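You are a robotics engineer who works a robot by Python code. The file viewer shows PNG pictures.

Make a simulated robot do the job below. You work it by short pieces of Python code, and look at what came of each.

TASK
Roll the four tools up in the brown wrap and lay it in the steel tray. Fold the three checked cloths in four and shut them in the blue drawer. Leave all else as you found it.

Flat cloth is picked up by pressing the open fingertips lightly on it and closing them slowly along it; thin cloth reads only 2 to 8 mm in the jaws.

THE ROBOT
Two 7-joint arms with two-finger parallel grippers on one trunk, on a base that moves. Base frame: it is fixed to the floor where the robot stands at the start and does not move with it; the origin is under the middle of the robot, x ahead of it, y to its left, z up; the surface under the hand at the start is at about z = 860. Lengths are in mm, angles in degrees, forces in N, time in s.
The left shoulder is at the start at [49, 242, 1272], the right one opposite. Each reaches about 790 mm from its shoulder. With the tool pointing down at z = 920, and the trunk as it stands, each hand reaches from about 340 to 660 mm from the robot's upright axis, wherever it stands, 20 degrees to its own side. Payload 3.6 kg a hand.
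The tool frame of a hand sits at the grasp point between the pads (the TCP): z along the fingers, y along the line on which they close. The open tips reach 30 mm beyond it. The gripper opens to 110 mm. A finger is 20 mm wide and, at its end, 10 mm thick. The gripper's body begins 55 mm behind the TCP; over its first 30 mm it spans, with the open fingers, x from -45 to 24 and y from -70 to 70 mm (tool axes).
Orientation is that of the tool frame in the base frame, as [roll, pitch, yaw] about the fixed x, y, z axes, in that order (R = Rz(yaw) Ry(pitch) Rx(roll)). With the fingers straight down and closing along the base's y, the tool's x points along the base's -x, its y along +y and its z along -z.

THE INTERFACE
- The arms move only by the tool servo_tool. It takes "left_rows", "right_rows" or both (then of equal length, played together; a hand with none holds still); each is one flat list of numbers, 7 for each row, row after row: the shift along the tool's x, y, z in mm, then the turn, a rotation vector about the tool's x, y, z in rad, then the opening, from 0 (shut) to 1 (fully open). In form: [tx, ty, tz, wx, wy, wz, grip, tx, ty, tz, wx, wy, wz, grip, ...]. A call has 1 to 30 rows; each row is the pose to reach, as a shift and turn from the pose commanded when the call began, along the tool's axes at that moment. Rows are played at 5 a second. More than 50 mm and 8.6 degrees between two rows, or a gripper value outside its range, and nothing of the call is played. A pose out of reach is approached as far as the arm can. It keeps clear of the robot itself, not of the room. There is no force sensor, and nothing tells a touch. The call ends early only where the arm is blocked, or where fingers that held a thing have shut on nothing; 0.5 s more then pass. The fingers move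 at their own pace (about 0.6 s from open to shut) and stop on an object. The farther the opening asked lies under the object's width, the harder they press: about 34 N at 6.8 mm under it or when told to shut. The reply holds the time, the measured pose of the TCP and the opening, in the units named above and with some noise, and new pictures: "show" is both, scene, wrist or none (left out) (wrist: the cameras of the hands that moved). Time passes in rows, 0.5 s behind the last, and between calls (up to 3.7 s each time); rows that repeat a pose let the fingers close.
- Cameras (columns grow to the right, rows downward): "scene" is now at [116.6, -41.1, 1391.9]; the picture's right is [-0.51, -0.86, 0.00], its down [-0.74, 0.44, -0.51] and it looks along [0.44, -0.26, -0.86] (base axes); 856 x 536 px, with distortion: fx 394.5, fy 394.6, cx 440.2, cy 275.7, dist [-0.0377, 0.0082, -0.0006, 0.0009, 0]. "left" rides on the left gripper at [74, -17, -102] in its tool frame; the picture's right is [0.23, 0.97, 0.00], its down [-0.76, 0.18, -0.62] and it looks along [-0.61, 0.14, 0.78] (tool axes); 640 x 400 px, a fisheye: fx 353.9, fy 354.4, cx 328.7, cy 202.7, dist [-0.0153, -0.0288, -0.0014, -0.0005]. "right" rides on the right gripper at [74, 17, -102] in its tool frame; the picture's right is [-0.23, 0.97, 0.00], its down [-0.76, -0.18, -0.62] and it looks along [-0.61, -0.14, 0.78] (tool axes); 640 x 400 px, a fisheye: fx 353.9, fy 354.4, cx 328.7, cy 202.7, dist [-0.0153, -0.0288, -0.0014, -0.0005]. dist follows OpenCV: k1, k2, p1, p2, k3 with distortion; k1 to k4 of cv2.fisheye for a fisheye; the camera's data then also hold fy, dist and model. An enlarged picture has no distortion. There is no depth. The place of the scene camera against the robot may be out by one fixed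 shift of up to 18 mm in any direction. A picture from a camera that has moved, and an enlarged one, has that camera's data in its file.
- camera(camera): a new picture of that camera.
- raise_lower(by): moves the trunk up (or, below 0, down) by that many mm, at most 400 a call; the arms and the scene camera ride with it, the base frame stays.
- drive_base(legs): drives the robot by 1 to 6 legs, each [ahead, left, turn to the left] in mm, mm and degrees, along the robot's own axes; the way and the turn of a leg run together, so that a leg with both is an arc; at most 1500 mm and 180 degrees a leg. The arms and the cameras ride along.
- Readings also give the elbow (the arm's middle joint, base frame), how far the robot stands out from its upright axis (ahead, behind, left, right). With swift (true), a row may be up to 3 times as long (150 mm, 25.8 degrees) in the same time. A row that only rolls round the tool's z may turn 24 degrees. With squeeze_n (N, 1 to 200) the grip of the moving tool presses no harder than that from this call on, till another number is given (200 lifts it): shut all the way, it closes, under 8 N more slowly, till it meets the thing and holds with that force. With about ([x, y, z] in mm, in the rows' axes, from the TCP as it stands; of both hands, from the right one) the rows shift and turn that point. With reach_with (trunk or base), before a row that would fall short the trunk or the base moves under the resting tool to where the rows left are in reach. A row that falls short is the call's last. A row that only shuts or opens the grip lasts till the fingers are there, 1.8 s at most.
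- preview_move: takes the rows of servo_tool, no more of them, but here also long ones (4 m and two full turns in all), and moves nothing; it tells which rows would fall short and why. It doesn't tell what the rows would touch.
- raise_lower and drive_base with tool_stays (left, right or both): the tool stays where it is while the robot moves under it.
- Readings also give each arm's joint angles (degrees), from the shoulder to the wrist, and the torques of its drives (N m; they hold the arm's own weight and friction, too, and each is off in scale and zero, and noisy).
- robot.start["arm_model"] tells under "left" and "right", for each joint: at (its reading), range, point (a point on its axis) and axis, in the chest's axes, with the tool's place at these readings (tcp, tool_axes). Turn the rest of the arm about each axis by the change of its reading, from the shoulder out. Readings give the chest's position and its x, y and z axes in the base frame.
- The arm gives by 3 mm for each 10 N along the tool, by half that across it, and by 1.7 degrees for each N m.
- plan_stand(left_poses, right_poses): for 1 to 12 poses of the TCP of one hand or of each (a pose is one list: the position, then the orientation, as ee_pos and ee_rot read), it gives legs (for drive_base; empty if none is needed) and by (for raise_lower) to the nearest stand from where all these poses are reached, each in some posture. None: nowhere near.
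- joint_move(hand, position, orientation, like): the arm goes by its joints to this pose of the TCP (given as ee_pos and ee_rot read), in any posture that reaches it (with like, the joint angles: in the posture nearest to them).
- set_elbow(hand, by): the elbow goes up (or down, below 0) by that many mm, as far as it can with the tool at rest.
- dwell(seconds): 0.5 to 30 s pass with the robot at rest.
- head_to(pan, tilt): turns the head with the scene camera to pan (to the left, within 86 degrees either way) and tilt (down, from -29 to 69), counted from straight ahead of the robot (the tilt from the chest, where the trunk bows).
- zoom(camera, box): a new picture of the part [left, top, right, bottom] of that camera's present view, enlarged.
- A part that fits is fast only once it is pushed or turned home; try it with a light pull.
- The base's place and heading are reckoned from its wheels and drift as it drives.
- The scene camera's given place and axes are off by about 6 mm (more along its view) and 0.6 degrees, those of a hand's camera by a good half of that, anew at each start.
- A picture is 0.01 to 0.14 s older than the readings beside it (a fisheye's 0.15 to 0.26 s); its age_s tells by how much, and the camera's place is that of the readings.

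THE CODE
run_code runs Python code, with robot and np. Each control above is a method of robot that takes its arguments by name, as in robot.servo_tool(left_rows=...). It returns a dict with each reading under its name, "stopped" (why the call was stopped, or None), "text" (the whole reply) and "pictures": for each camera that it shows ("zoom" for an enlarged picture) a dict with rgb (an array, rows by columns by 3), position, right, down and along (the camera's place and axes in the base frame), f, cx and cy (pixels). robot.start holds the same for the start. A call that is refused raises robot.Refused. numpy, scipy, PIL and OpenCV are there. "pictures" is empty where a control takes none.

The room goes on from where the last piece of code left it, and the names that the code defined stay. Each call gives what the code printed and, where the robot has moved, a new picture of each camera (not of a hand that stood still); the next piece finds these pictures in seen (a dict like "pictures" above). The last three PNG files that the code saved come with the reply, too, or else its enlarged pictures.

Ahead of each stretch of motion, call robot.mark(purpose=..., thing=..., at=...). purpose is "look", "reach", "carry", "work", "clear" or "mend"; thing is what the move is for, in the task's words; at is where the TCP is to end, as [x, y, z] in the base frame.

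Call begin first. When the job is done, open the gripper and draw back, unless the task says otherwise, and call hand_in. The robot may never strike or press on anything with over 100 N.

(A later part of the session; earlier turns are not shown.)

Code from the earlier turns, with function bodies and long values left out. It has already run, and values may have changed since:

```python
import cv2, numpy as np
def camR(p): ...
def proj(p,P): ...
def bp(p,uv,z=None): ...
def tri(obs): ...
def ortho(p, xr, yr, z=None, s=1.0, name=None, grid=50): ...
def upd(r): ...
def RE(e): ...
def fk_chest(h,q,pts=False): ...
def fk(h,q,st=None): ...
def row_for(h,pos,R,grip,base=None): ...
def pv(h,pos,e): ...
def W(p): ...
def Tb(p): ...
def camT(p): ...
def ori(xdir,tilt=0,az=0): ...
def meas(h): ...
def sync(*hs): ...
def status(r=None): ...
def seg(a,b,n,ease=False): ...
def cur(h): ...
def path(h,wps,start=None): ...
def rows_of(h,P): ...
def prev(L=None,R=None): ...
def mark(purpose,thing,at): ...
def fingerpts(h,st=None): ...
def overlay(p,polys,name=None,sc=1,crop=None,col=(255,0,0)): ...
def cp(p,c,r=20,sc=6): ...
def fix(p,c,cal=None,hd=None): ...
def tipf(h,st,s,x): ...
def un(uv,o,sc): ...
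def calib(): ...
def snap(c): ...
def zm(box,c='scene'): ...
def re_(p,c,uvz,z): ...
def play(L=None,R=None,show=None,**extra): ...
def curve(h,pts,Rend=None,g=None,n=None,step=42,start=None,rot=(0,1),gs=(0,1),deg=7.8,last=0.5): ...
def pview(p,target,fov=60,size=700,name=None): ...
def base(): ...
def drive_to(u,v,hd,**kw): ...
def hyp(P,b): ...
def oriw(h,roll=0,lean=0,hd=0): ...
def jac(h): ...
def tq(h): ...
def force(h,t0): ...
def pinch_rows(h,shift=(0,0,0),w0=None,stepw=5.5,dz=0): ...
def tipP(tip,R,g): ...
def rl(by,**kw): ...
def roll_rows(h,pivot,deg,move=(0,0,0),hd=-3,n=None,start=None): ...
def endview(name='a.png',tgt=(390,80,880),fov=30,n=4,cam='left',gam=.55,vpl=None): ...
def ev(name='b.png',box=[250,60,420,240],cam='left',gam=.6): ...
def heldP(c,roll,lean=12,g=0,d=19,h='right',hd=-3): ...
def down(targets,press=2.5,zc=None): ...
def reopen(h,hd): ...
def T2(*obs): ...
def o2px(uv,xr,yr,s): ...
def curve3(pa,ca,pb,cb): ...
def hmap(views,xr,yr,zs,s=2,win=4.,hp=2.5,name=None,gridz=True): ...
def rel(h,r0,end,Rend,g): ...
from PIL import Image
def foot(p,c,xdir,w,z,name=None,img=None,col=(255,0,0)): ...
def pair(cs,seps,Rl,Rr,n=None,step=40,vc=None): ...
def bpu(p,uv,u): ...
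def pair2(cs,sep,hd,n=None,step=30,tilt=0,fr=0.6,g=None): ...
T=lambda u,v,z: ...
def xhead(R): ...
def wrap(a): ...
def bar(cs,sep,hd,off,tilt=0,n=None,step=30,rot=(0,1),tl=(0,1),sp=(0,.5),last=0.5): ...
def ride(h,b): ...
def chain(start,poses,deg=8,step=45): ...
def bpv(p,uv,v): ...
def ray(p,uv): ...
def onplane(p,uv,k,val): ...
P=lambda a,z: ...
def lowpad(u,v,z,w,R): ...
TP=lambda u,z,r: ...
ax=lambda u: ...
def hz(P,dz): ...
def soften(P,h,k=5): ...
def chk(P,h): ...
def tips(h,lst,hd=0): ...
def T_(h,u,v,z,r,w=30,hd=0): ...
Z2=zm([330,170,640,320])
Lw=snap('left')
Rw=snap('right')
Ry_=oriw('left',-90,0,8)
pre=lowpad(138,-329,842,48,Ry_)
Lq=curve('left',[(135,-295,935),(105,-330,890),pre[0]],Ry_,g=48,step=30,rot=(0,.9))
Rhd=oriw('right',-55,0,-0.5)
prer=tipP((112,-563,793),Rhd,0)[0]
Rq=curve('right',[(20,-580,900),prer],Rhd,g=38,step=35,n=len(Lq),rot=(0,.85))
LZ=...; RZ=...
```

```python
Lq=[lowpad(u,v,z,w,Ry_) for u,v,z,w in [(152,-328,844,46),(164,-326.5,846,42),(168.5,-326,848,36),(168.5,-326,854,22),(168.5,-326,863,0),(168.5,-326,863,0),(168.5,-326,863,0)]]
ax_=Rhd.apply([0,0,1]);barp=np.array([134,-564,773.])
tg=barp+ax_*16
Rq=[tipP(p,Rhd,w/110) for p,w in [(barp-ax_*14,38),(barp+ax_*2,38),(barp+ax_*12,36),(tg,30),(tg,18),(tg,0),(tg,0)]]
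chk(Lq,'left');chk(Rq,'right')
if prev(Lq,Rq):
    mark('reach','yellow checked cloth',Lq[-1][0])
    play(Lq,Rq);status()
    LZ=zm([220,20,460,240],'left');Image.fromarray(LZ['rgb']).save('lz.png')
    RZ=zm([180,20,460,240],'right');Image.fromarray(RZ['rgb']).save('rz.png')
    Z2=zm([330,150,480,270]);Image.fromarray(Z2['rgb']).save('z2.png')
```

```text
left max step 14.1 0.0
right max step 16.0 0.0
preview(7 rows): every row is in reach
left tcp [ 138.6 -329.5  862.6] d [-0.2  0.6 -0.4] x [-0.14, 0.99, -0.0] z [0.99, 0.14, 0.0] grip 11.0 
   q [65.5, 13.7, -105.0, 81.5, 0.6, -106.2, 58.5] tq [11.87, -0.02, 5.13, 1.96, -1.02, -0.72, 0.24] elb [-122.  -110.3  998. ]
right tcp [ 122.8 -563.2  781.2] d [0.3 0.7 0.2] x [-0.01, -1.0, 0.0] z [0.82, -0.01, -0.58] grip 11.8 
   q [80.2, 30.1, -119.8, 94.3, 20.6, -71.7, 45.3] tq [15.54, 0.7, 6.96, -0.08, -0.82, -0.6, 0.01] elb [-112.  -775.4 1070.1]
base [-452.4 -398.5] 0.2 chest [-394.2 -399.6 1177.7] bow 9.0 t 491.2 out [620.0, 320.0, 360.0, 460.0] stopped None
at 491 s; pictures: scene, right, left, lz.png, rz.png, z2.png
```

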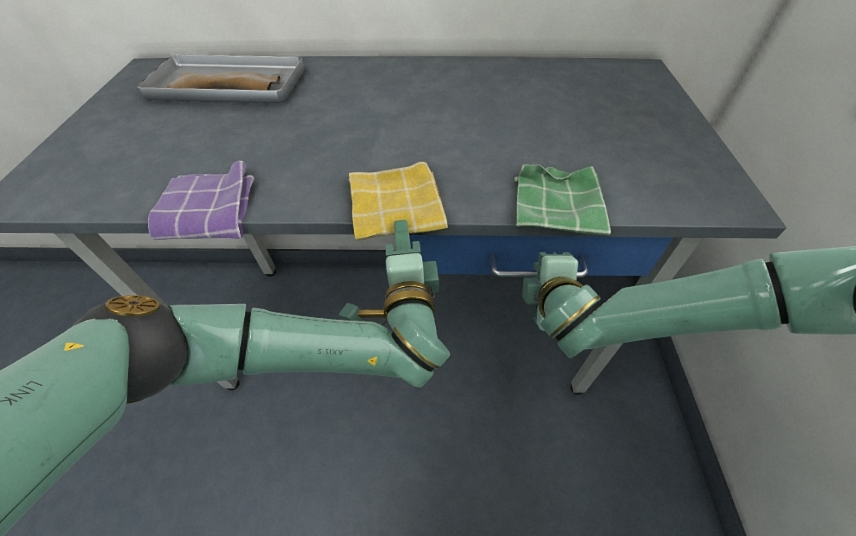

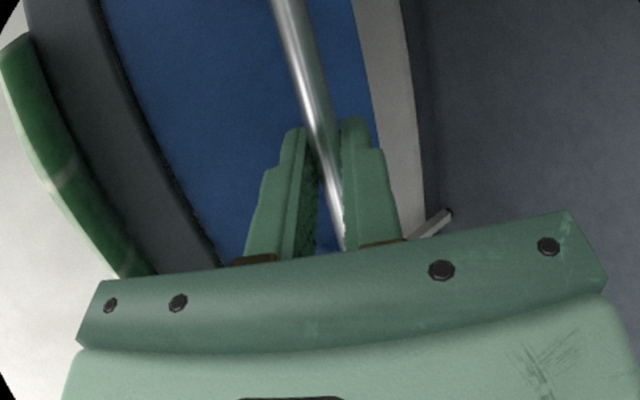

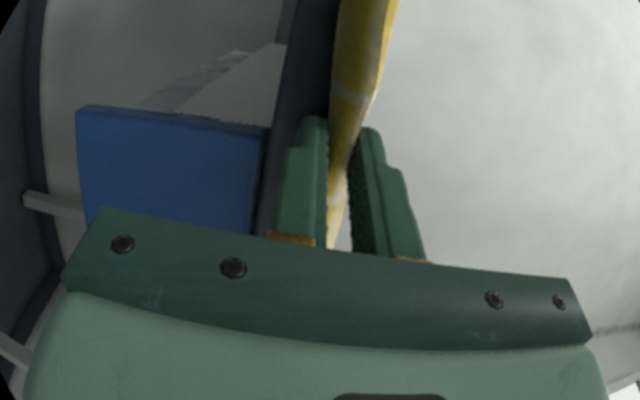

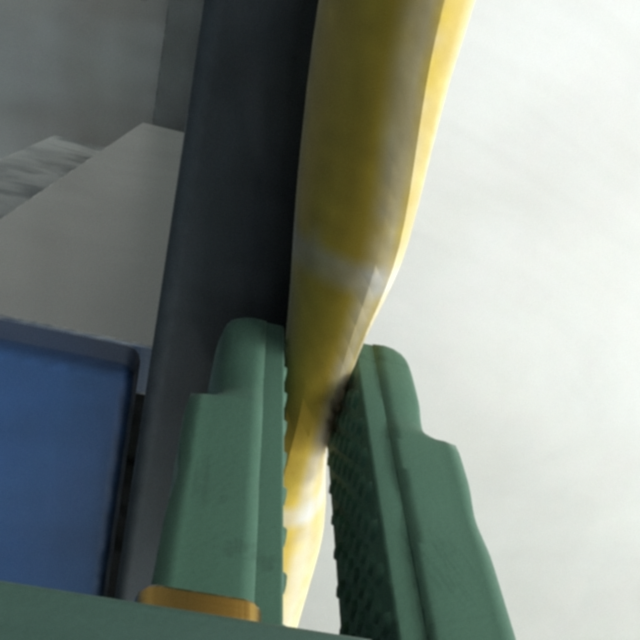

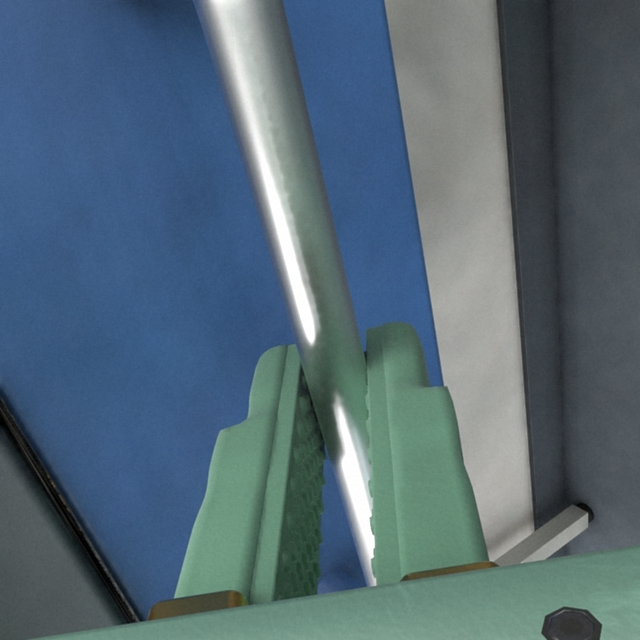

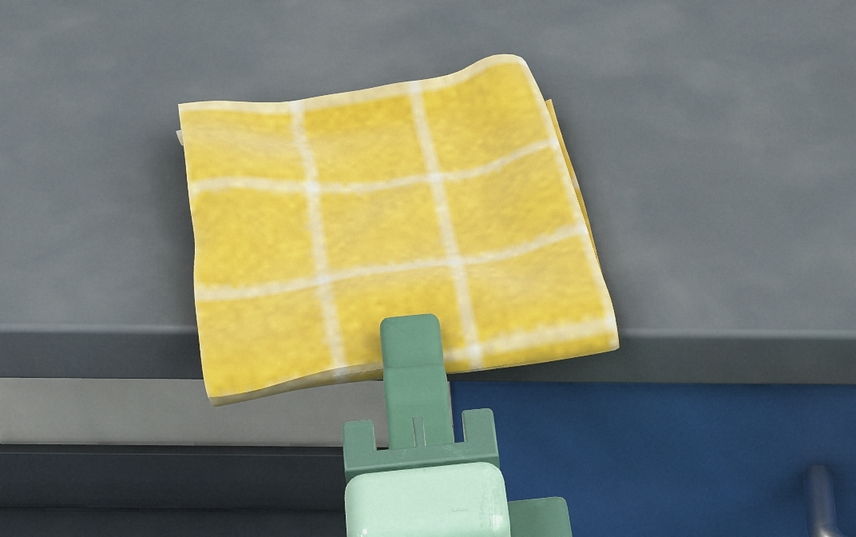

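```python
key=[(167,867,-86),(164,874,-79),(160,882,-72),(156,890,-65),(153,897,-58)]
Lq=[tipP((u,-326-(168.5-u)*.14,z),oriw('left',r,0,8),0) for u,z,r in key]
pull=np.array([-np.cos(np.radians(-.5)),-np.sin(np.radians(-.5)),0]);print(pull)
p0=cur('right')[0]
ds=[0,0,0,3,10,24,45,70,95,120,145,170,190,200]
Rq=[(p0+pull*d,Rhd,0) for d in ds]
if prev(Lq,Rq):
    mark('work','blue drawer',Rq[-1][0])
    play(Lq,Rq);status()
    Z2=zm([340,150,720,420]);Image.fromarray(Z2['rgb']).save('z2.png')
```

```text
[-1.  0.  0.]
preview(14 rows): every row is in reach
left tcp [ 127.9 -330.4  913. ] d [0.1 1.3 0.1] x [-0.14, 0.99, 0.0] z [0.84, 0.12, -0.53] grip 8.0 
   q [74.4, 20.6, -90.9, 100.9, 40.4, -105.1, 36.7] tq [12.99, 0.8, 6.69, 2.52, -1.01, -0.62, 0.22] elb [-101.5  -74.  1049.9]
right tcp [ -76.5 -561.1  782.6] d [1.  1.1 1.6] x [-0.01, -1.0, 0.0] z [0.82, -0.01, -0.57] grip 11.8 
   q [61.9, 39.2, -120.3, 125.3, 16.0, -111.7, 61.2] tq [6.21, 4.7, 2.54, 2.53, 0.2, -0.64, -0.03] elb [-177.5 -818.5 1009. ]
base [-452.4 -398.5] 0.2 chest [-394.9 -399.  1178.5] bow 8.9 t 494.5 out [610.0, 320.0, 380.0, 490.0] stopped None
at 494 s; pictures: scene, right, left, z2.png
```

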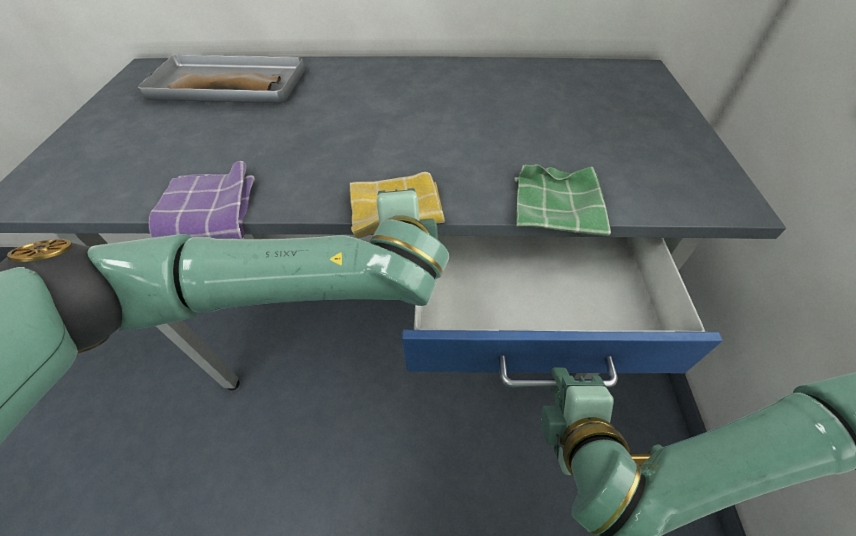

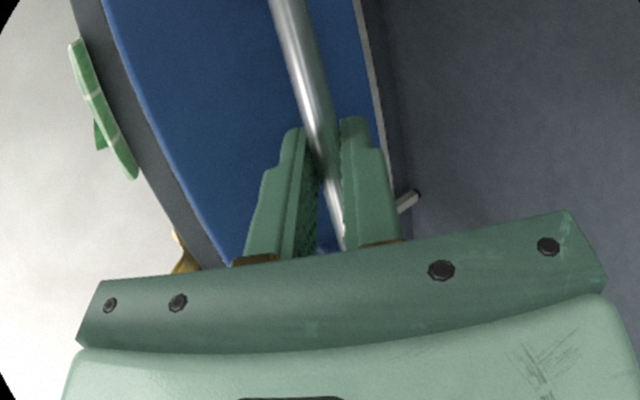

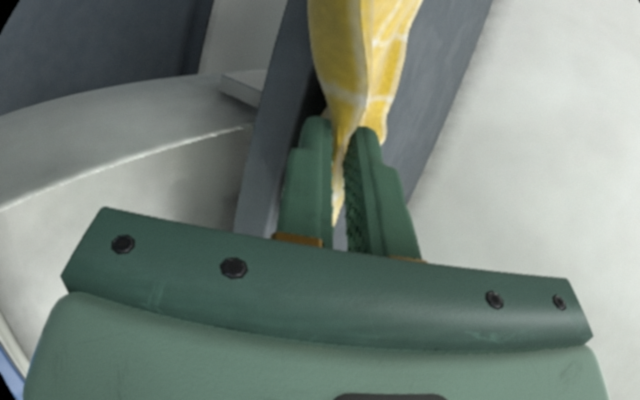

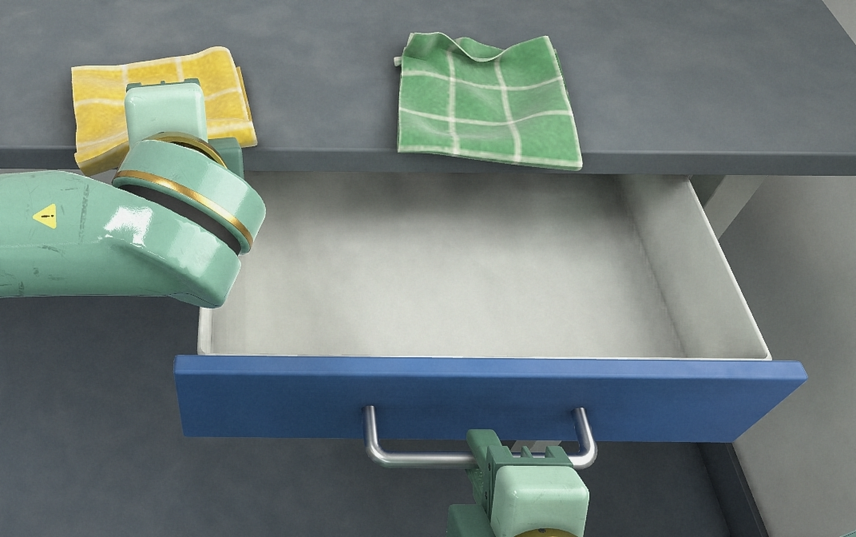

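```python
Zd=zm([600,220,740,380]);Image.fromarray(Zd['rgb']).save('zd.png')
Lw=snap('left');LZ=zm([0,40,300,400],'left');Image.fromarray(LZ['rgb']).save('lz.png')
for z in (833,825,815): print(z,'right wall top',bp(Z2,[(688,177),(769,357)],z).round(0).tolist(),'left',bp(Z2,[(200,310),(199,353)],z).round(0).tolist())
print('front panel top',bp(Z2,[(177,356),(800,362),(174,372),(807,378)],832).round(0).tolist())
for z in (720,730,740): print(z,'floor right',bp(Z2,[(622,180),(684,353)],z).round(0).tolist())
```

```text
833 right wall top [[165.0, -770.0, 833.0], [-11.0, -765.0, 833.0]] left [[31.0, -356.0, 833.0], [-6.0, -356.0, 833.0]]
825 right wall top [[172.0, -776.0, 825.0], [-7.0, -771.0, 825.0]] left [[36.0, -355.0, 825.0], [-1.0, -356.0, 825.0]]
815 right wall top [[182.0, -784.0, 815.0], [-1.0, -779.0, 815.0]] left [[42.0, -354.0, 815.0], [4.0, -355.0, 815.0]]
front panel top [[-8.0, -340.0, 832.0], [-15.0, -786.0, 832.0], [-21.0, -339.0, 832.0], [-28.0, -786.0, 832.0]]
720 floor right [[266.0, -788.0, 720.0], [57.0, -779.0, 720.0]]
730 floor right [[257.0, -781.0, 730.0], [52.0, -773.0, 730.0]]
740 floor right [[248.0, -774.0, 740.0], [46.0, -766.0, 740.0]]
at 494 s; pictures: zd.png, lz.png
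```

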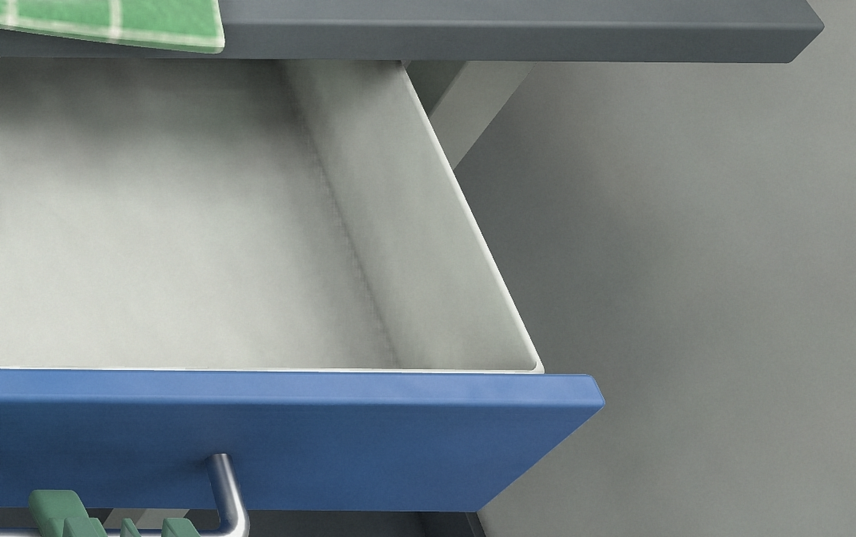

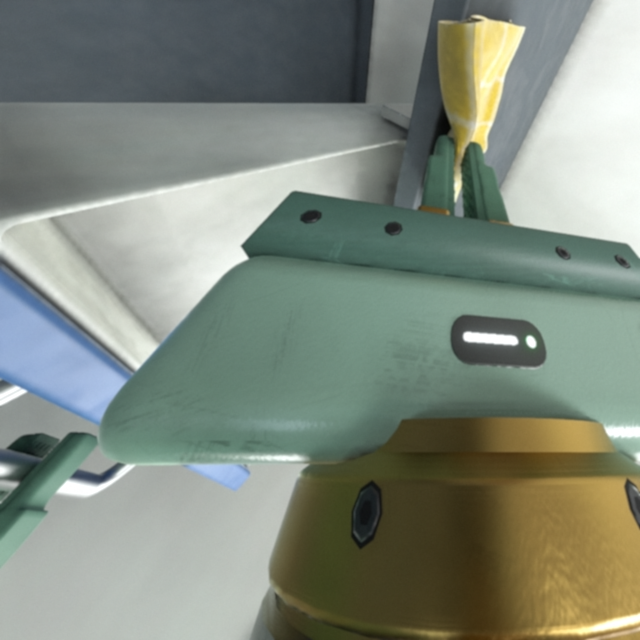

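```python
Q=zm([170,0,500,260],'left')
pn,Rn=meas('left');po,Ro=np.array([108.,-332.2,866.2]),Ry_
D=Ro*Rn.inv();Q2=dict(Q)
for k in('right','down','along'): Q2[k]=D.apply(np.array(Q[k],float))
Q2['position']=D.apply(np.array(Q['position'],float)-pn)+po
print(Q2['position'])
for px in [(212,197),(232,203),(150,205),(172,212),(70,285),(0,268)]:
    print(px,[onplane(Q2,px,1,vv).round(0).tolist() for vv in (-346,-354)])
```

```text
[  -2.9 -274.6  846. ]
(212, 197) [[727.0, -346.0, 770.0], [809.0, -354.0, 761.0]]
(232, 203) [[715.0, -346.0, 795.0], [796.0, -354.0, 790.0]]
(150, 205) [[538.0, -346.0, 737.0], [598.0, -354.0, 724.0]]
(172, 212) [[527.0, -346.0, 758.0], [587.0, -354.0, 748.0]]
(70, 285) [[242.0, -346.0, 765.0], [270.0, -354.0, 756.0]]
(0, 268) [[245.0, -346.0, 736.0], [273.0, -354.0, 723.0]]
at 494 s; pictures: 1028_zoom.png
```

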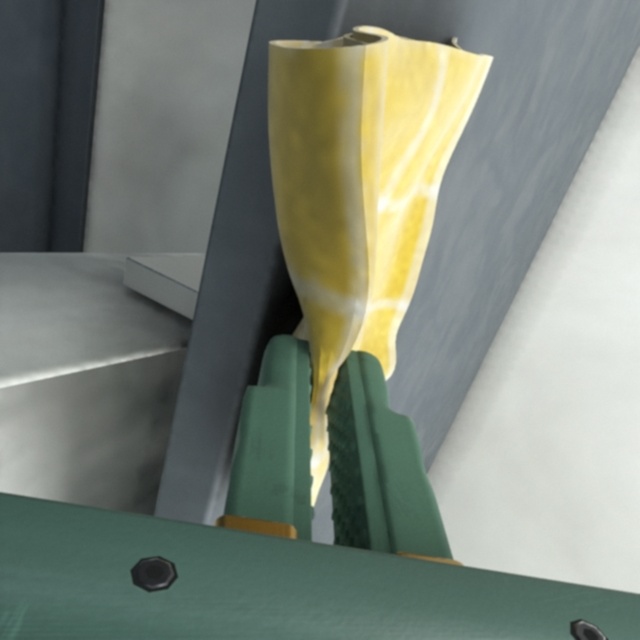

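```python
p1=cur('right')[0]
Rq=[(p1+pull*d,Rhd,0) for d in (12,26,39,51,61,69,75)]
if prev(None,Rq):
    mark('work','blue drawer',Rq[-1][0])
    play(None,Rq);status()
    Z2=zm([340,150,780,470]);Image.fromarray(Z2['rgb']).save('z2.png')
```

```text
preview(7 rows): every row is in reach
left tcp [ 127.9 -330.5  913.1] d [0.1 1.2 0.2] x [-0.14, 0.99, 0.0] z [0.84, 0.12, -0.53] grip 8.0 
   q [74.5, 20.7, -90.8, 101.1, 40.6, -105.3, 36.7] tq [12.39, 0.21, 6.61, 2.05, -1.05, -0.55, 0.15] elb [-101.6  -74.1 1049.3]
right tcp [-152.  -559.8  783.2] d [0.5 1.7 2.2] x [-0.01, -1.0, -0.01] z [0.82, -0.0, -0.57] grip 11.8 
   q [49.7, 40.1, -120.5, 131.1, 11.3, -125.5, 65.5] tq [3.12, 4.68, 1.0, 3.0, 0.57, -0.02, 0.07] elb [-219.  -822.2  972. ]
base [-452.4 -398.5] 0.2 chest [-394.4 -399.2 1177.3] bow 9.0 t 496.3 out [610.0, 320.0, 380.0, 500.0] stopped None
at 496 s; pictures: scene, right, z2.png
```

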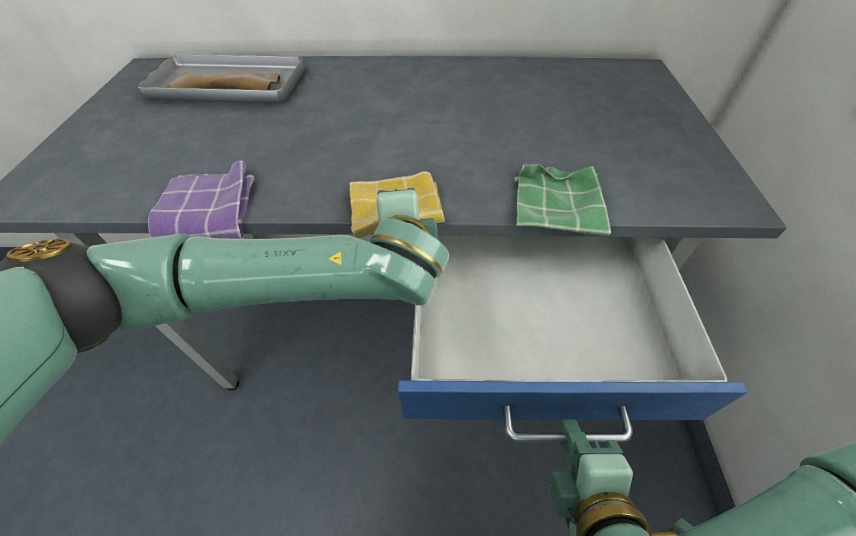

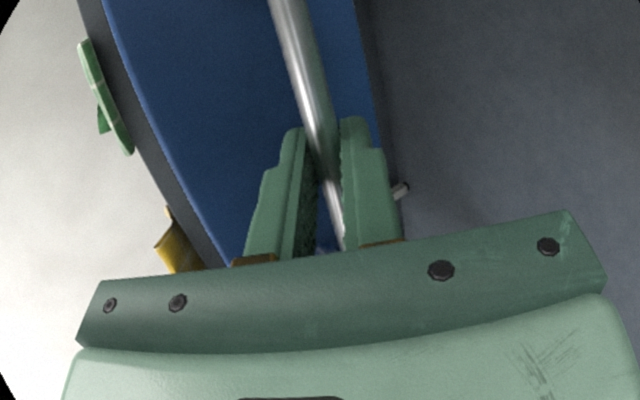

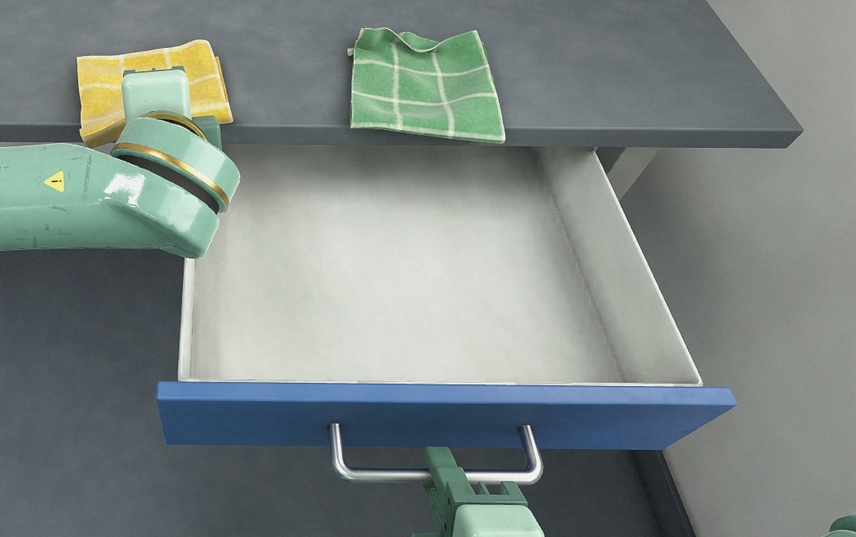

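```python
G=zm([500,150,620,240]);Image.fromarray(G['rgb']).save('g.png')
RZ=zm([50,20,170,170],'right');Image.fromarray(RZ['rgb']).save('rz.png')
```

```text
at 496 s; pictures: g.png, rz.png
```

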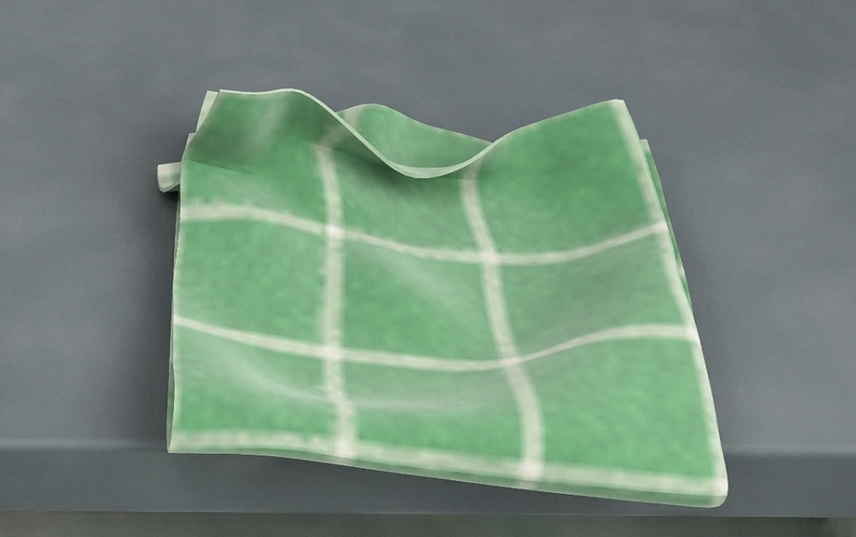

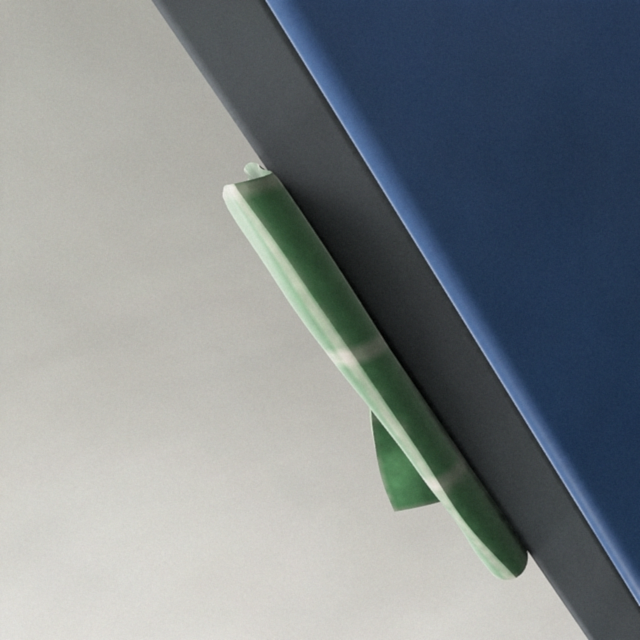

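```python
print('corner',T2((G,(221,91)),(RZ,(393,510))))
p1=cur('right')[0]
Rg=oriw('right',-45,0,-5)
Rq=[(p1,Rhd,26/110),(p1-ax_*6,Rhd,38/110),(p1-ax_*22,Rhd,38/110)]
Rq+=curve('right',[p1-ax_*38+[0,0,4],p1-ax_*30+[0,0,75],(-90,-562,915),(120,-565,945),tipP((205,-568,908),Rg,0)[0]],Rg,g=14,step=38,start=Rq[-1],gs=(.3,.8),last=.6)
for p,R_,g in Rq: print(p.round(0),(p+R_.apply([0,0,30])).round(0),round(g*110))
chk(Rq,'right');prev(None,Rq)
```

```text
corner ([265.4, -532.7, 904.8], np.float64(4.0))
[-152. -562.  781.] [-128. -562.  764.] 26
[-157. -561.  784.] [-133. -562.  767.] 38
[-170. -561.  794.] [-146. -562.  776.] 38
[-181. -561.  823.] [-157. -562.  806.] 38
[-175. -561.  858.] [-151. -562.  840.] 38
[-151. -561.  884.] [-127. -562.  866.] 38
[-119. -562.  900.] [ -96. -563.  882.] 37
[ -86. -562.  912.] [ -62. -563.  894.] 34
[ -51. -563.  920.] [ -28. -564.  901.] 30
[ -15. -563.  926.] [   8. -564.  906.] 26
[  20. -564.  931.] [  43. -565.  911.] 22
[  56. -564.  936.] [  78. -565.  916.] 18
[  91. -565.  940.] [ 113. -566.  920.] 14
[ 127. -565.  941.] [ 149. -567.  920.] 14
[ 160. -566.  935.] [ 181. -567.  914.] 14
[ 184. -566.  929.] [ 205. -568.  908.] 14
right max step 35.9 0.9
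preview(16 rows): right hand would fall short: row 4, 5, 6, 7, 8, 9, 10 (row 4: the arm would meet the robot's body; short by 21.0 mm and 1.0 degrees; another posture of the arm reaches the last pose)
at 496 s; pictures: scene
```

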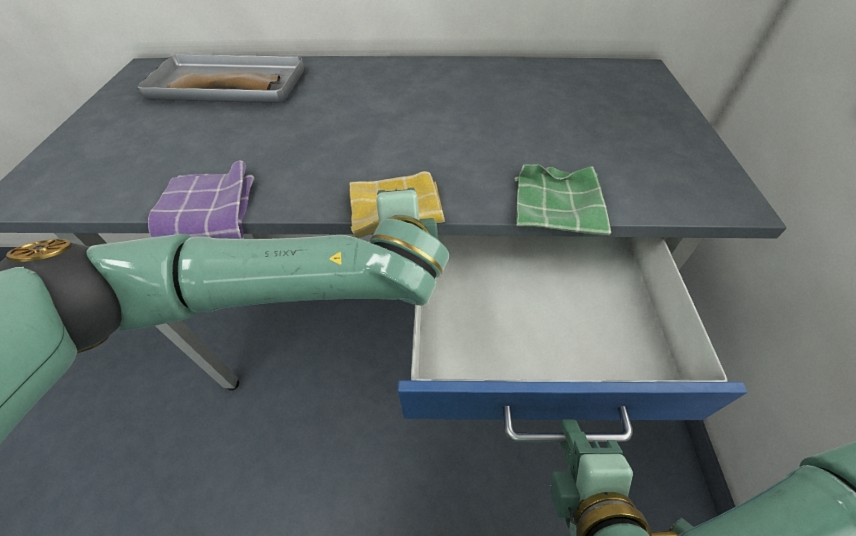

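```python
bar_=np.array([-141,-561,773.5])
def offbar(r,back,w,dv=0):
    R_=oriw('right',r,0,-.5);return tipP(bar_+R_.apply([0,0,16-back])+[0,dv,0],R_,w/110)
Rq=[offbar(-55,0,26),offbar(-50,4,34),offbar(-44,14,34,-2),offbar(-38,28,34,-5)]
Ru=oriw('right',-30,0,-3)
C1=curve('right',[(-165,-578,860),(-140,-590,900),(-60,-590,930)],Ru,g=26,step=36,start=Rq[-1],last=1,rot=(0,.4))
C2=curve('right',[(120,-570,945),tipP((205,-568,908),Rg,0)[0]],Rg,g=14,step=40,start=C1[-1],last=.6)
Rq+=C1+C2
for p,R_,g in Rq: print(p.round(0),(p+R_.apply([0,0,30])).round(0),round(g*110))
chk(Rq,'right');prev(None,Rq)
```

```text
[-152. -561.  782.] [-128. -561.  764.] 26
[-155. -561.  785.] [-132. -561.  766.] 34
[-160. -563.  794.] [-140. -563.  772.] 34
[-167. -566.  807.] [-148. -566.  783.] 34
[-166. -573.  837.] [-149. -573.  812.] 33
[-160. -580.  866.] [-144. -581.  840.] 31
[-143. -587.  891.] [-128. -588.  865.] 30
[-117. -590.  907.] [-102. -590.  881.] 29
[ -89. -590.  919.] [ -74. -591.  893.] 27
[ -60. -590.  930.] [ -45. -591.  904.] 26
[ -26. -586.  933.] [ -10. -587.  907.] 24
[  12. -582.  936.] [  29. -583.  911.] 22
[  49. -578.  939.] [  67. -579.  915.] 21
[  86. -574.  942.] [ 105. -575.  918.] 19
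[ 124. -570.  941.] [ 144. -572.  919.] 17
[ 158. -568.  936.] [ 179. -569.  914.] 15
[ 184. -566.  929.] [ 205. -568.  908.] 14
right max step 37.7 6.0
preview(17 rows): right hand would fall short: row 5, 6, 7, 8, 9, 10, 11, 12 (row 5: joint 4 at its end (1 is at the shoulder); short by 25.0 mm and 3.0 degrees; another posture of the arm reaches the last pose)
at 496 s; pictures: scene
```

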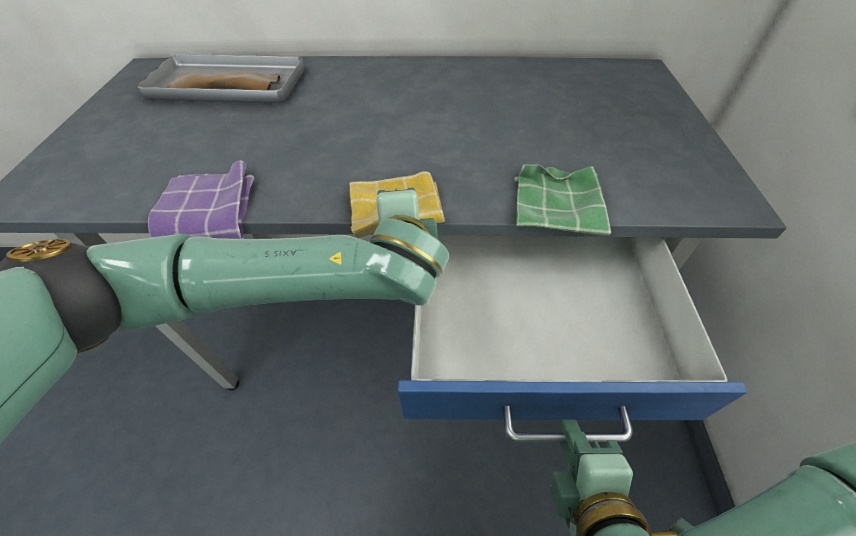

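```python
def Q_(u,v,z,r,w,hd=-.5): return (np.array([u,v,z],float),oriw('right',r,0,hd),w/110)
Rq=[offbar(-53,0,26),offbar(-46,2,32),offbar(-39,5,32),offbar(-32,9,32),offbar(-25,15,32,-1),offbar(-18,24,32,-2),offbar(-11,42,32,-3)]
Rq+=[Q_(-146,-565,866,-4,30),Q_(-128,-566,888,-2,28),Q_(-96,-567,900,-5,26),Q_(-60,-568,908,-11,24,-1),Q_(-22,-568,915,-17,22,-2),Q_(18,-568,922,-23,20,-2.5),Q_(58,-568,928,-29,18,-3),Q_(98,-568,933,-35,16,-4),Q_(135,-567,935,-40,14,-4.5),Q_(165,-567,933,-44,14,-5),Q_(184,-566,929,-45,14,-5)]
for p,R_,g in Rq:
    far=lambda y,z:(p+R_.apply([0,y*np.sign(R_.apply([0,1,0])[0]),z]))[[0,2]].round(0)
    print(p.round(0),'tip far',far(g*55+10,30),'base far',far(g*55+20,-20),'body far',far(70,-55),'tip near',far(-g*55,30))
chk(Rq,'right');prev(None,Rq)
```

```text
[-152. -561.  782.] tip far [-114.  782.] base far [-148.  820.] body far [-154.  871.] tip near [-136.  753.]
[-153. -561.  785.] tip far [-113.  782.] base far [-142.  824.] body far [-143.  873.] tip near [-142.  752.]
[-153. -561.  788.] tip far [-114.  781.] base far [-138.  826.] body far [-133.  875.] tip near [-147.  755.]
[-153. -561.  793.] tip far [-115.  781.] base far [-133.  829.] body far [-123.  877.] tip near [-151.  759.]
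[-153. -562.  800.] tip far [-117.  784.] base far [-129.  833.] body far [-113.  879.] tip near [-155.  766.]
[-153. -563.  810.] tip far [-119.  789.] base far [-125.  840.] body far [-103.  884.] tip near [-159.  776.]
[-152. -564.  828.] tip far [-120.  804.] base far [-120.  855.] body far [-93. 896.] tip near [-162.  796.]
[-146. -565.  866.] tip far [-119.  838.] base far [-112.  888.] body far [-80. 926.] tip near [-159.  835.]
[-128. -566.  888.] tip far [-103.  859.] base far [-95. 909.] body far [-60. 945.] tip near [-141.  858.]
[ -96. -567.  900.] tip far [-70. 872.] base far [-65. 923.] body far [-31. 961.] tip near [-106.  869.]
[ -60. -568.  908.] tip far [-33. 883.] base far [-32. 934.] body far [ -2. 975.] tip near [-66. 876.]
[ -22. -568.  915.] tip far [  7. 892.] base far [  2. 943.] body far [ 29. 988.] tip near [-24. 883.]
[  18. -568.  922.] tip far [ 48. 902.] base far [ 38. 952.] body far [  61. 1000.] tip near [ 21. 890.]
[  58. -568.  928.] tip far [ 89. 911.] base far [ 74. 960.] body far [  93. 1010.] tip near [ 65. 897.]
[  98. -568.  933.] tip far [130. 919.] base far [109. 965.] body far [ 124. 1018.] tip near [109. 904.]
[ 135. -567.  935.] tip far [167. 923.] base far [143. 968.] body far [ 153. 1022.] tip near [149. 908.]
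[ 165. -567.  933.] tip far [198. 923.] base far [171. 966.] body far [ 177. 1021.] tip near [181. 907.]
[ 184. -566.  929.] tip far [217. 920.] base far [189. 962.] body far [ 195. 1017.] tip near [200. 903.]
right max step 40.6 7.0
preview(18 rows): every row is in reach
at 496 s; pictures: scene
```

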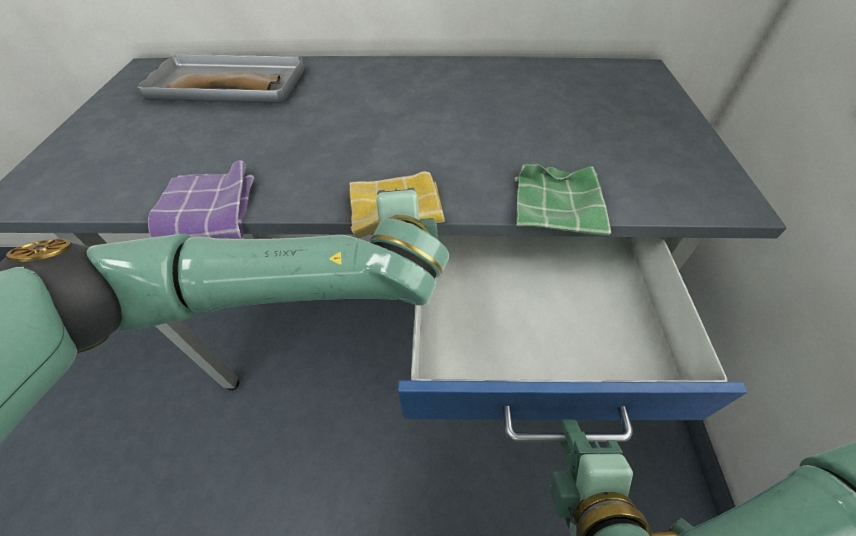

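```python
mark('reach','green checked cloth',Rq[-1][0])
Rq=[(cur('right')[0],Rhd,28/110)]+Rq
play(None,Rq);status()
RZ=zm([130,0,500,260],'right');Image.fromarray(RZ['rgb']).save('rz.png')
```

```text
left tcp [ 127.9 -331.   913.3] d [0.1 0.8 0.4] x [-0.14, 0.99, 0.0] z [0.84, 0.12, -0.53] grip 8.0 
   q [74.6, 20.7, -90.8, 101.2, 40.6, -105.3, 36.7] tq [13.22, 0.56, 6.51, 1.79, -1.03, -0.5, 0.21] elb [-101.6  -74.1 1049.3]
right tcp [ 184.2 -565.7  929.1] d [0.2 0.3 0.1] x [-0.09, -1.0, 0.0] z [0.7, -0.06, -0.71] grip 15.8 
   q [83.7, 34.3, -89.0, 95.5, 56.0, -82.1, 11.4] tq [15.61, 1.88, 7.53, 0.47, -0.68, -0.09, 0.08] elb [-110.  -792.5 1103. ]
base [-452.4 -398.5] 0.2 chest [-394.2 -399.7 1177.2] bow 9.0 t 501.0 out [670.0, 320.0, 380.0, 460.0] stopped None
at 501 s; pictures: scene, right, rz.png
```

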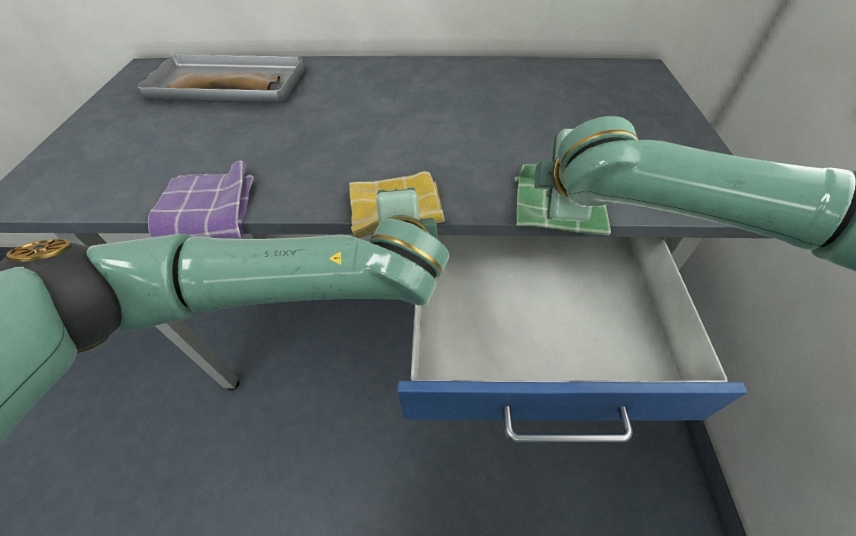

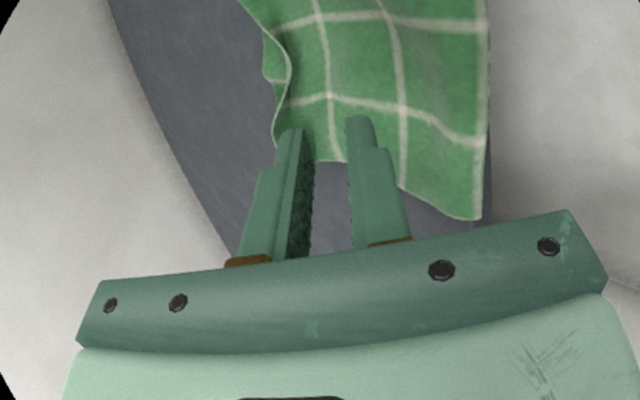

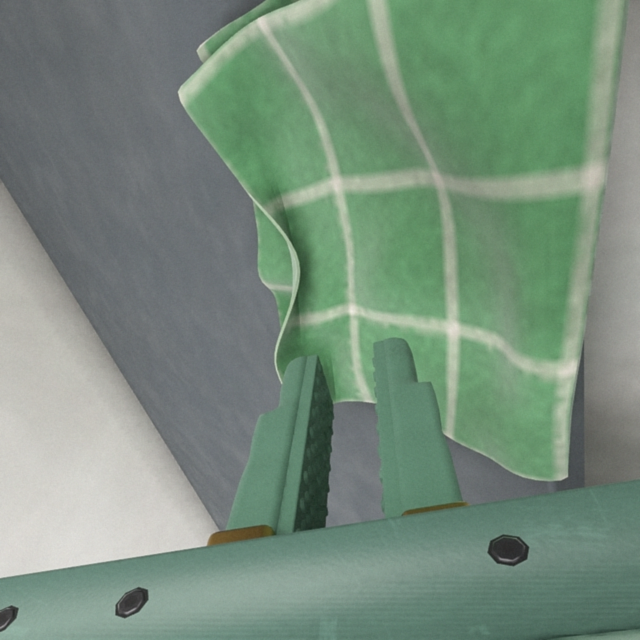

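```python
for nm,a_,b_ in [('x21',(333,232),(352,310)),('x22',(490,258),(337,186)),('x11',(331,353),(453,328)),('x12',(511,360),(440,182)),('cr1',(345,448),(572,370)),('cr2',(531,470),(592,181)),('cornerR',(621,101),(180,92)),('curl',(425,175),(297,275)),('curlL',(298,92),(277,365)),('inner',(372,105),(259,272)),('creaseL',(170,445),(562,478))]:
    print(nm,T2((G,a_),(RZ,b_)))
print('edge',bp(RZ,[(553,485)]).round(1))
```

```text
x21 ([243.2, -571.6, 871.7], np.float64(2.2))
x22 ([233.1, -615.5, 870.7], np.float64(2.0))
x11 ([197.1, -564.6, 867.5], np.float64(1.9))
x12 ([186.7, -611.0, 874.8], np.float64(1.7))
cr1 ([151.4, -559.1, 876.2], np.float64(1.8))
cr2 ([144.5, -606.4, 876.7], np.float64(0.4))
cornerR ([280.9, -657.7, 888.2], np.float64(3.3))
curl ([244.6, -593.5, 890.8], np.float64(2.4))
curlL ([268.7, -558.9, 900.5], np.float64(3.0))
inner ([295.2, -590.4, 876.4], np.float64(2.8))
creaseL ([157.5, -514.0, 871.7], np.float64(1.5))
edge [ 166.6 -497.6  858.7]
at 501 s; pictures: none, as the robot has not moved
```

```python
key=[(215,-572,895),(228,-575,891),(243,-577,889),(258,-579,886),(272,-580,881),(283,-581,875),(286,-581,873.5),(286,-581,873.5),(284,-581,890),(262,-581,915)]
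Rq=[tipP(k,Rg,0) for k in key]
chk(Rq,'right')
if prev(None,Rq):
    mark('work','green checked cloth',Rq[-3][0])
    play(None,Rq);status()
    RZ=zm([170,0,560,260],'right');Image.fromarray(RZ['rgb']).save('rz.png')
```

```text
right max step 33.3 0.0
preview(10 rows): every row is in reach
left tcp [ 127.8 -330.8  913.1] d [0.  0.9 0.2] x [-0.14, 0.99, 0.0] z [0.84, 0.12, -0.53] grip 8.0 
   q [74.4, 20.6, -90.9, 100.9, 40.4, -105.1, 36.7] tq [12.97, 0.78, 6.05, 2.47, -0.99, -0.59, 0.2] elb [-101.5  -74.4 1050. ]
right tcp [ 240.6 -579.4  935.7] d [-0.2 -0.2 -0.5] x [-0.09, -1.0, -0.0] z [0.71, -0.06, -0.71] grip 0.0 
   q [85.6, 29.7, -88.4, 79.8, 57.5, -72.0, -0.7] tq [18.53, 0.57, 7.67, -0.25, -0.43, -0.12, -0.01] elb [ -97.2 -769.9 1111. ]
base [-452.4 -398.5] 0.2 chest [-394.9 -399.6 1178.5] bow 8.9 t 503.4 out [720.0, 320.0, 380.0, 440.0] stopped None
at 503 s; pictures: scene, right, rz.png
```

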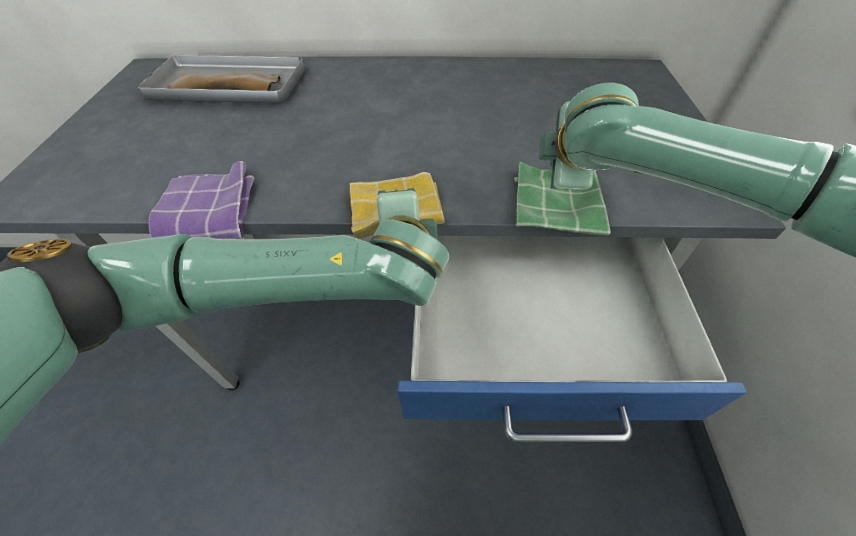

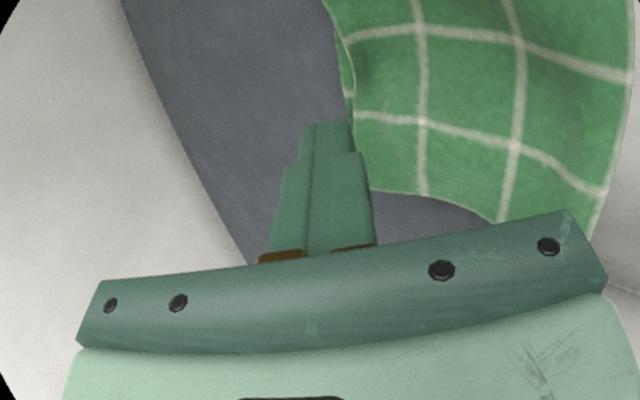

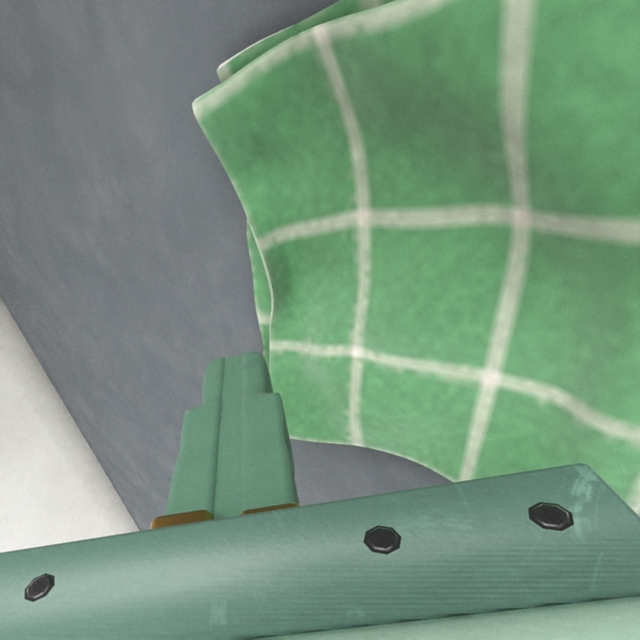

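```python
Rgg=oriw('right',-74,0,-7)
pre=lowpad(128,-580,846,46,Rgg);print(pre[0])
Rq=curve('right',[(150,-578,935),(105,-577,905),pre[0]],Rgg,g=46,step=34,rot=(0,.9),gs=(0.2,.8))
for p,R_,g in Rq: print(p.round(0),(p+R_.apply([0,-np.sign(R_.apply([0,1,0])[2])*(g*55+10),30])).round(0))
chk(Rq,'right')
if prev(None,Rq):
    mark('reach','green checked cloth',pre[0])
    play(None,Rq);status()
    RZ=zm([150,0,480,260],'right');Image.fromarray(RZ['rgb']).save('rz.png')
    G=zm([500,150,620,240]);Image.fromarray(G['rgb']).save('g.png')
```

```text
[ 105.7 -577.3  876.4]
[ 213. -579.  936.] [ 230. -580.  909.]
[ 181. -578.  935.] [ 197. -580.  905.]
[ 149. -578.  930.] [ 165. -580.  895.]
[ 121. -577.  916.] [ 138. -579.  876.]
[ 106. -577.  895.] [ 125. -579.  855.]
[ 106. -577.  876.] [ 125. -580.  836.]
right max step 32.0 6.1
preview(6 rows): every row is in reach
left tcp [ 127.9 -330.9  913.3] d [0.1 0.9 0.4] x [-0.14, 0.99, 0.0] z [0.84, 0.12, -0.53] grip 8.0 
   q [74.5, 20.7, -90.8, 101.1, 40.6, -105.3, 36.7] tq [12.52, 0.72, 6.63, 2.09, -1.04, -0.5, 0.17] elb [-101.5  -74.3 1048.9]
right tcp [ 105.8 -576.5  876.4] d [0.1 0.8 0. ] x [-0.12, -0.99, 0.0] z [0.95, -0.12, -0.28] grip 46.0 
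   q [64.2, 39.0, -95.6, 109.1, 7.4, -95.6, 42.2] tq [12.29, 2.93, 6.17, 1.84, -0.75, -0.48, 0.01] elb [-161.1 -814.3 1024.1]
base [-452.4 -398.5] 0.2 chest [-394.4 -399.7 1177.6] bow 9.0 t 505.2 out [610.0, 320.0, 380.0, 480.0] stopped None
at 505 s; pictures: scene, right, rz.png, g.png
```

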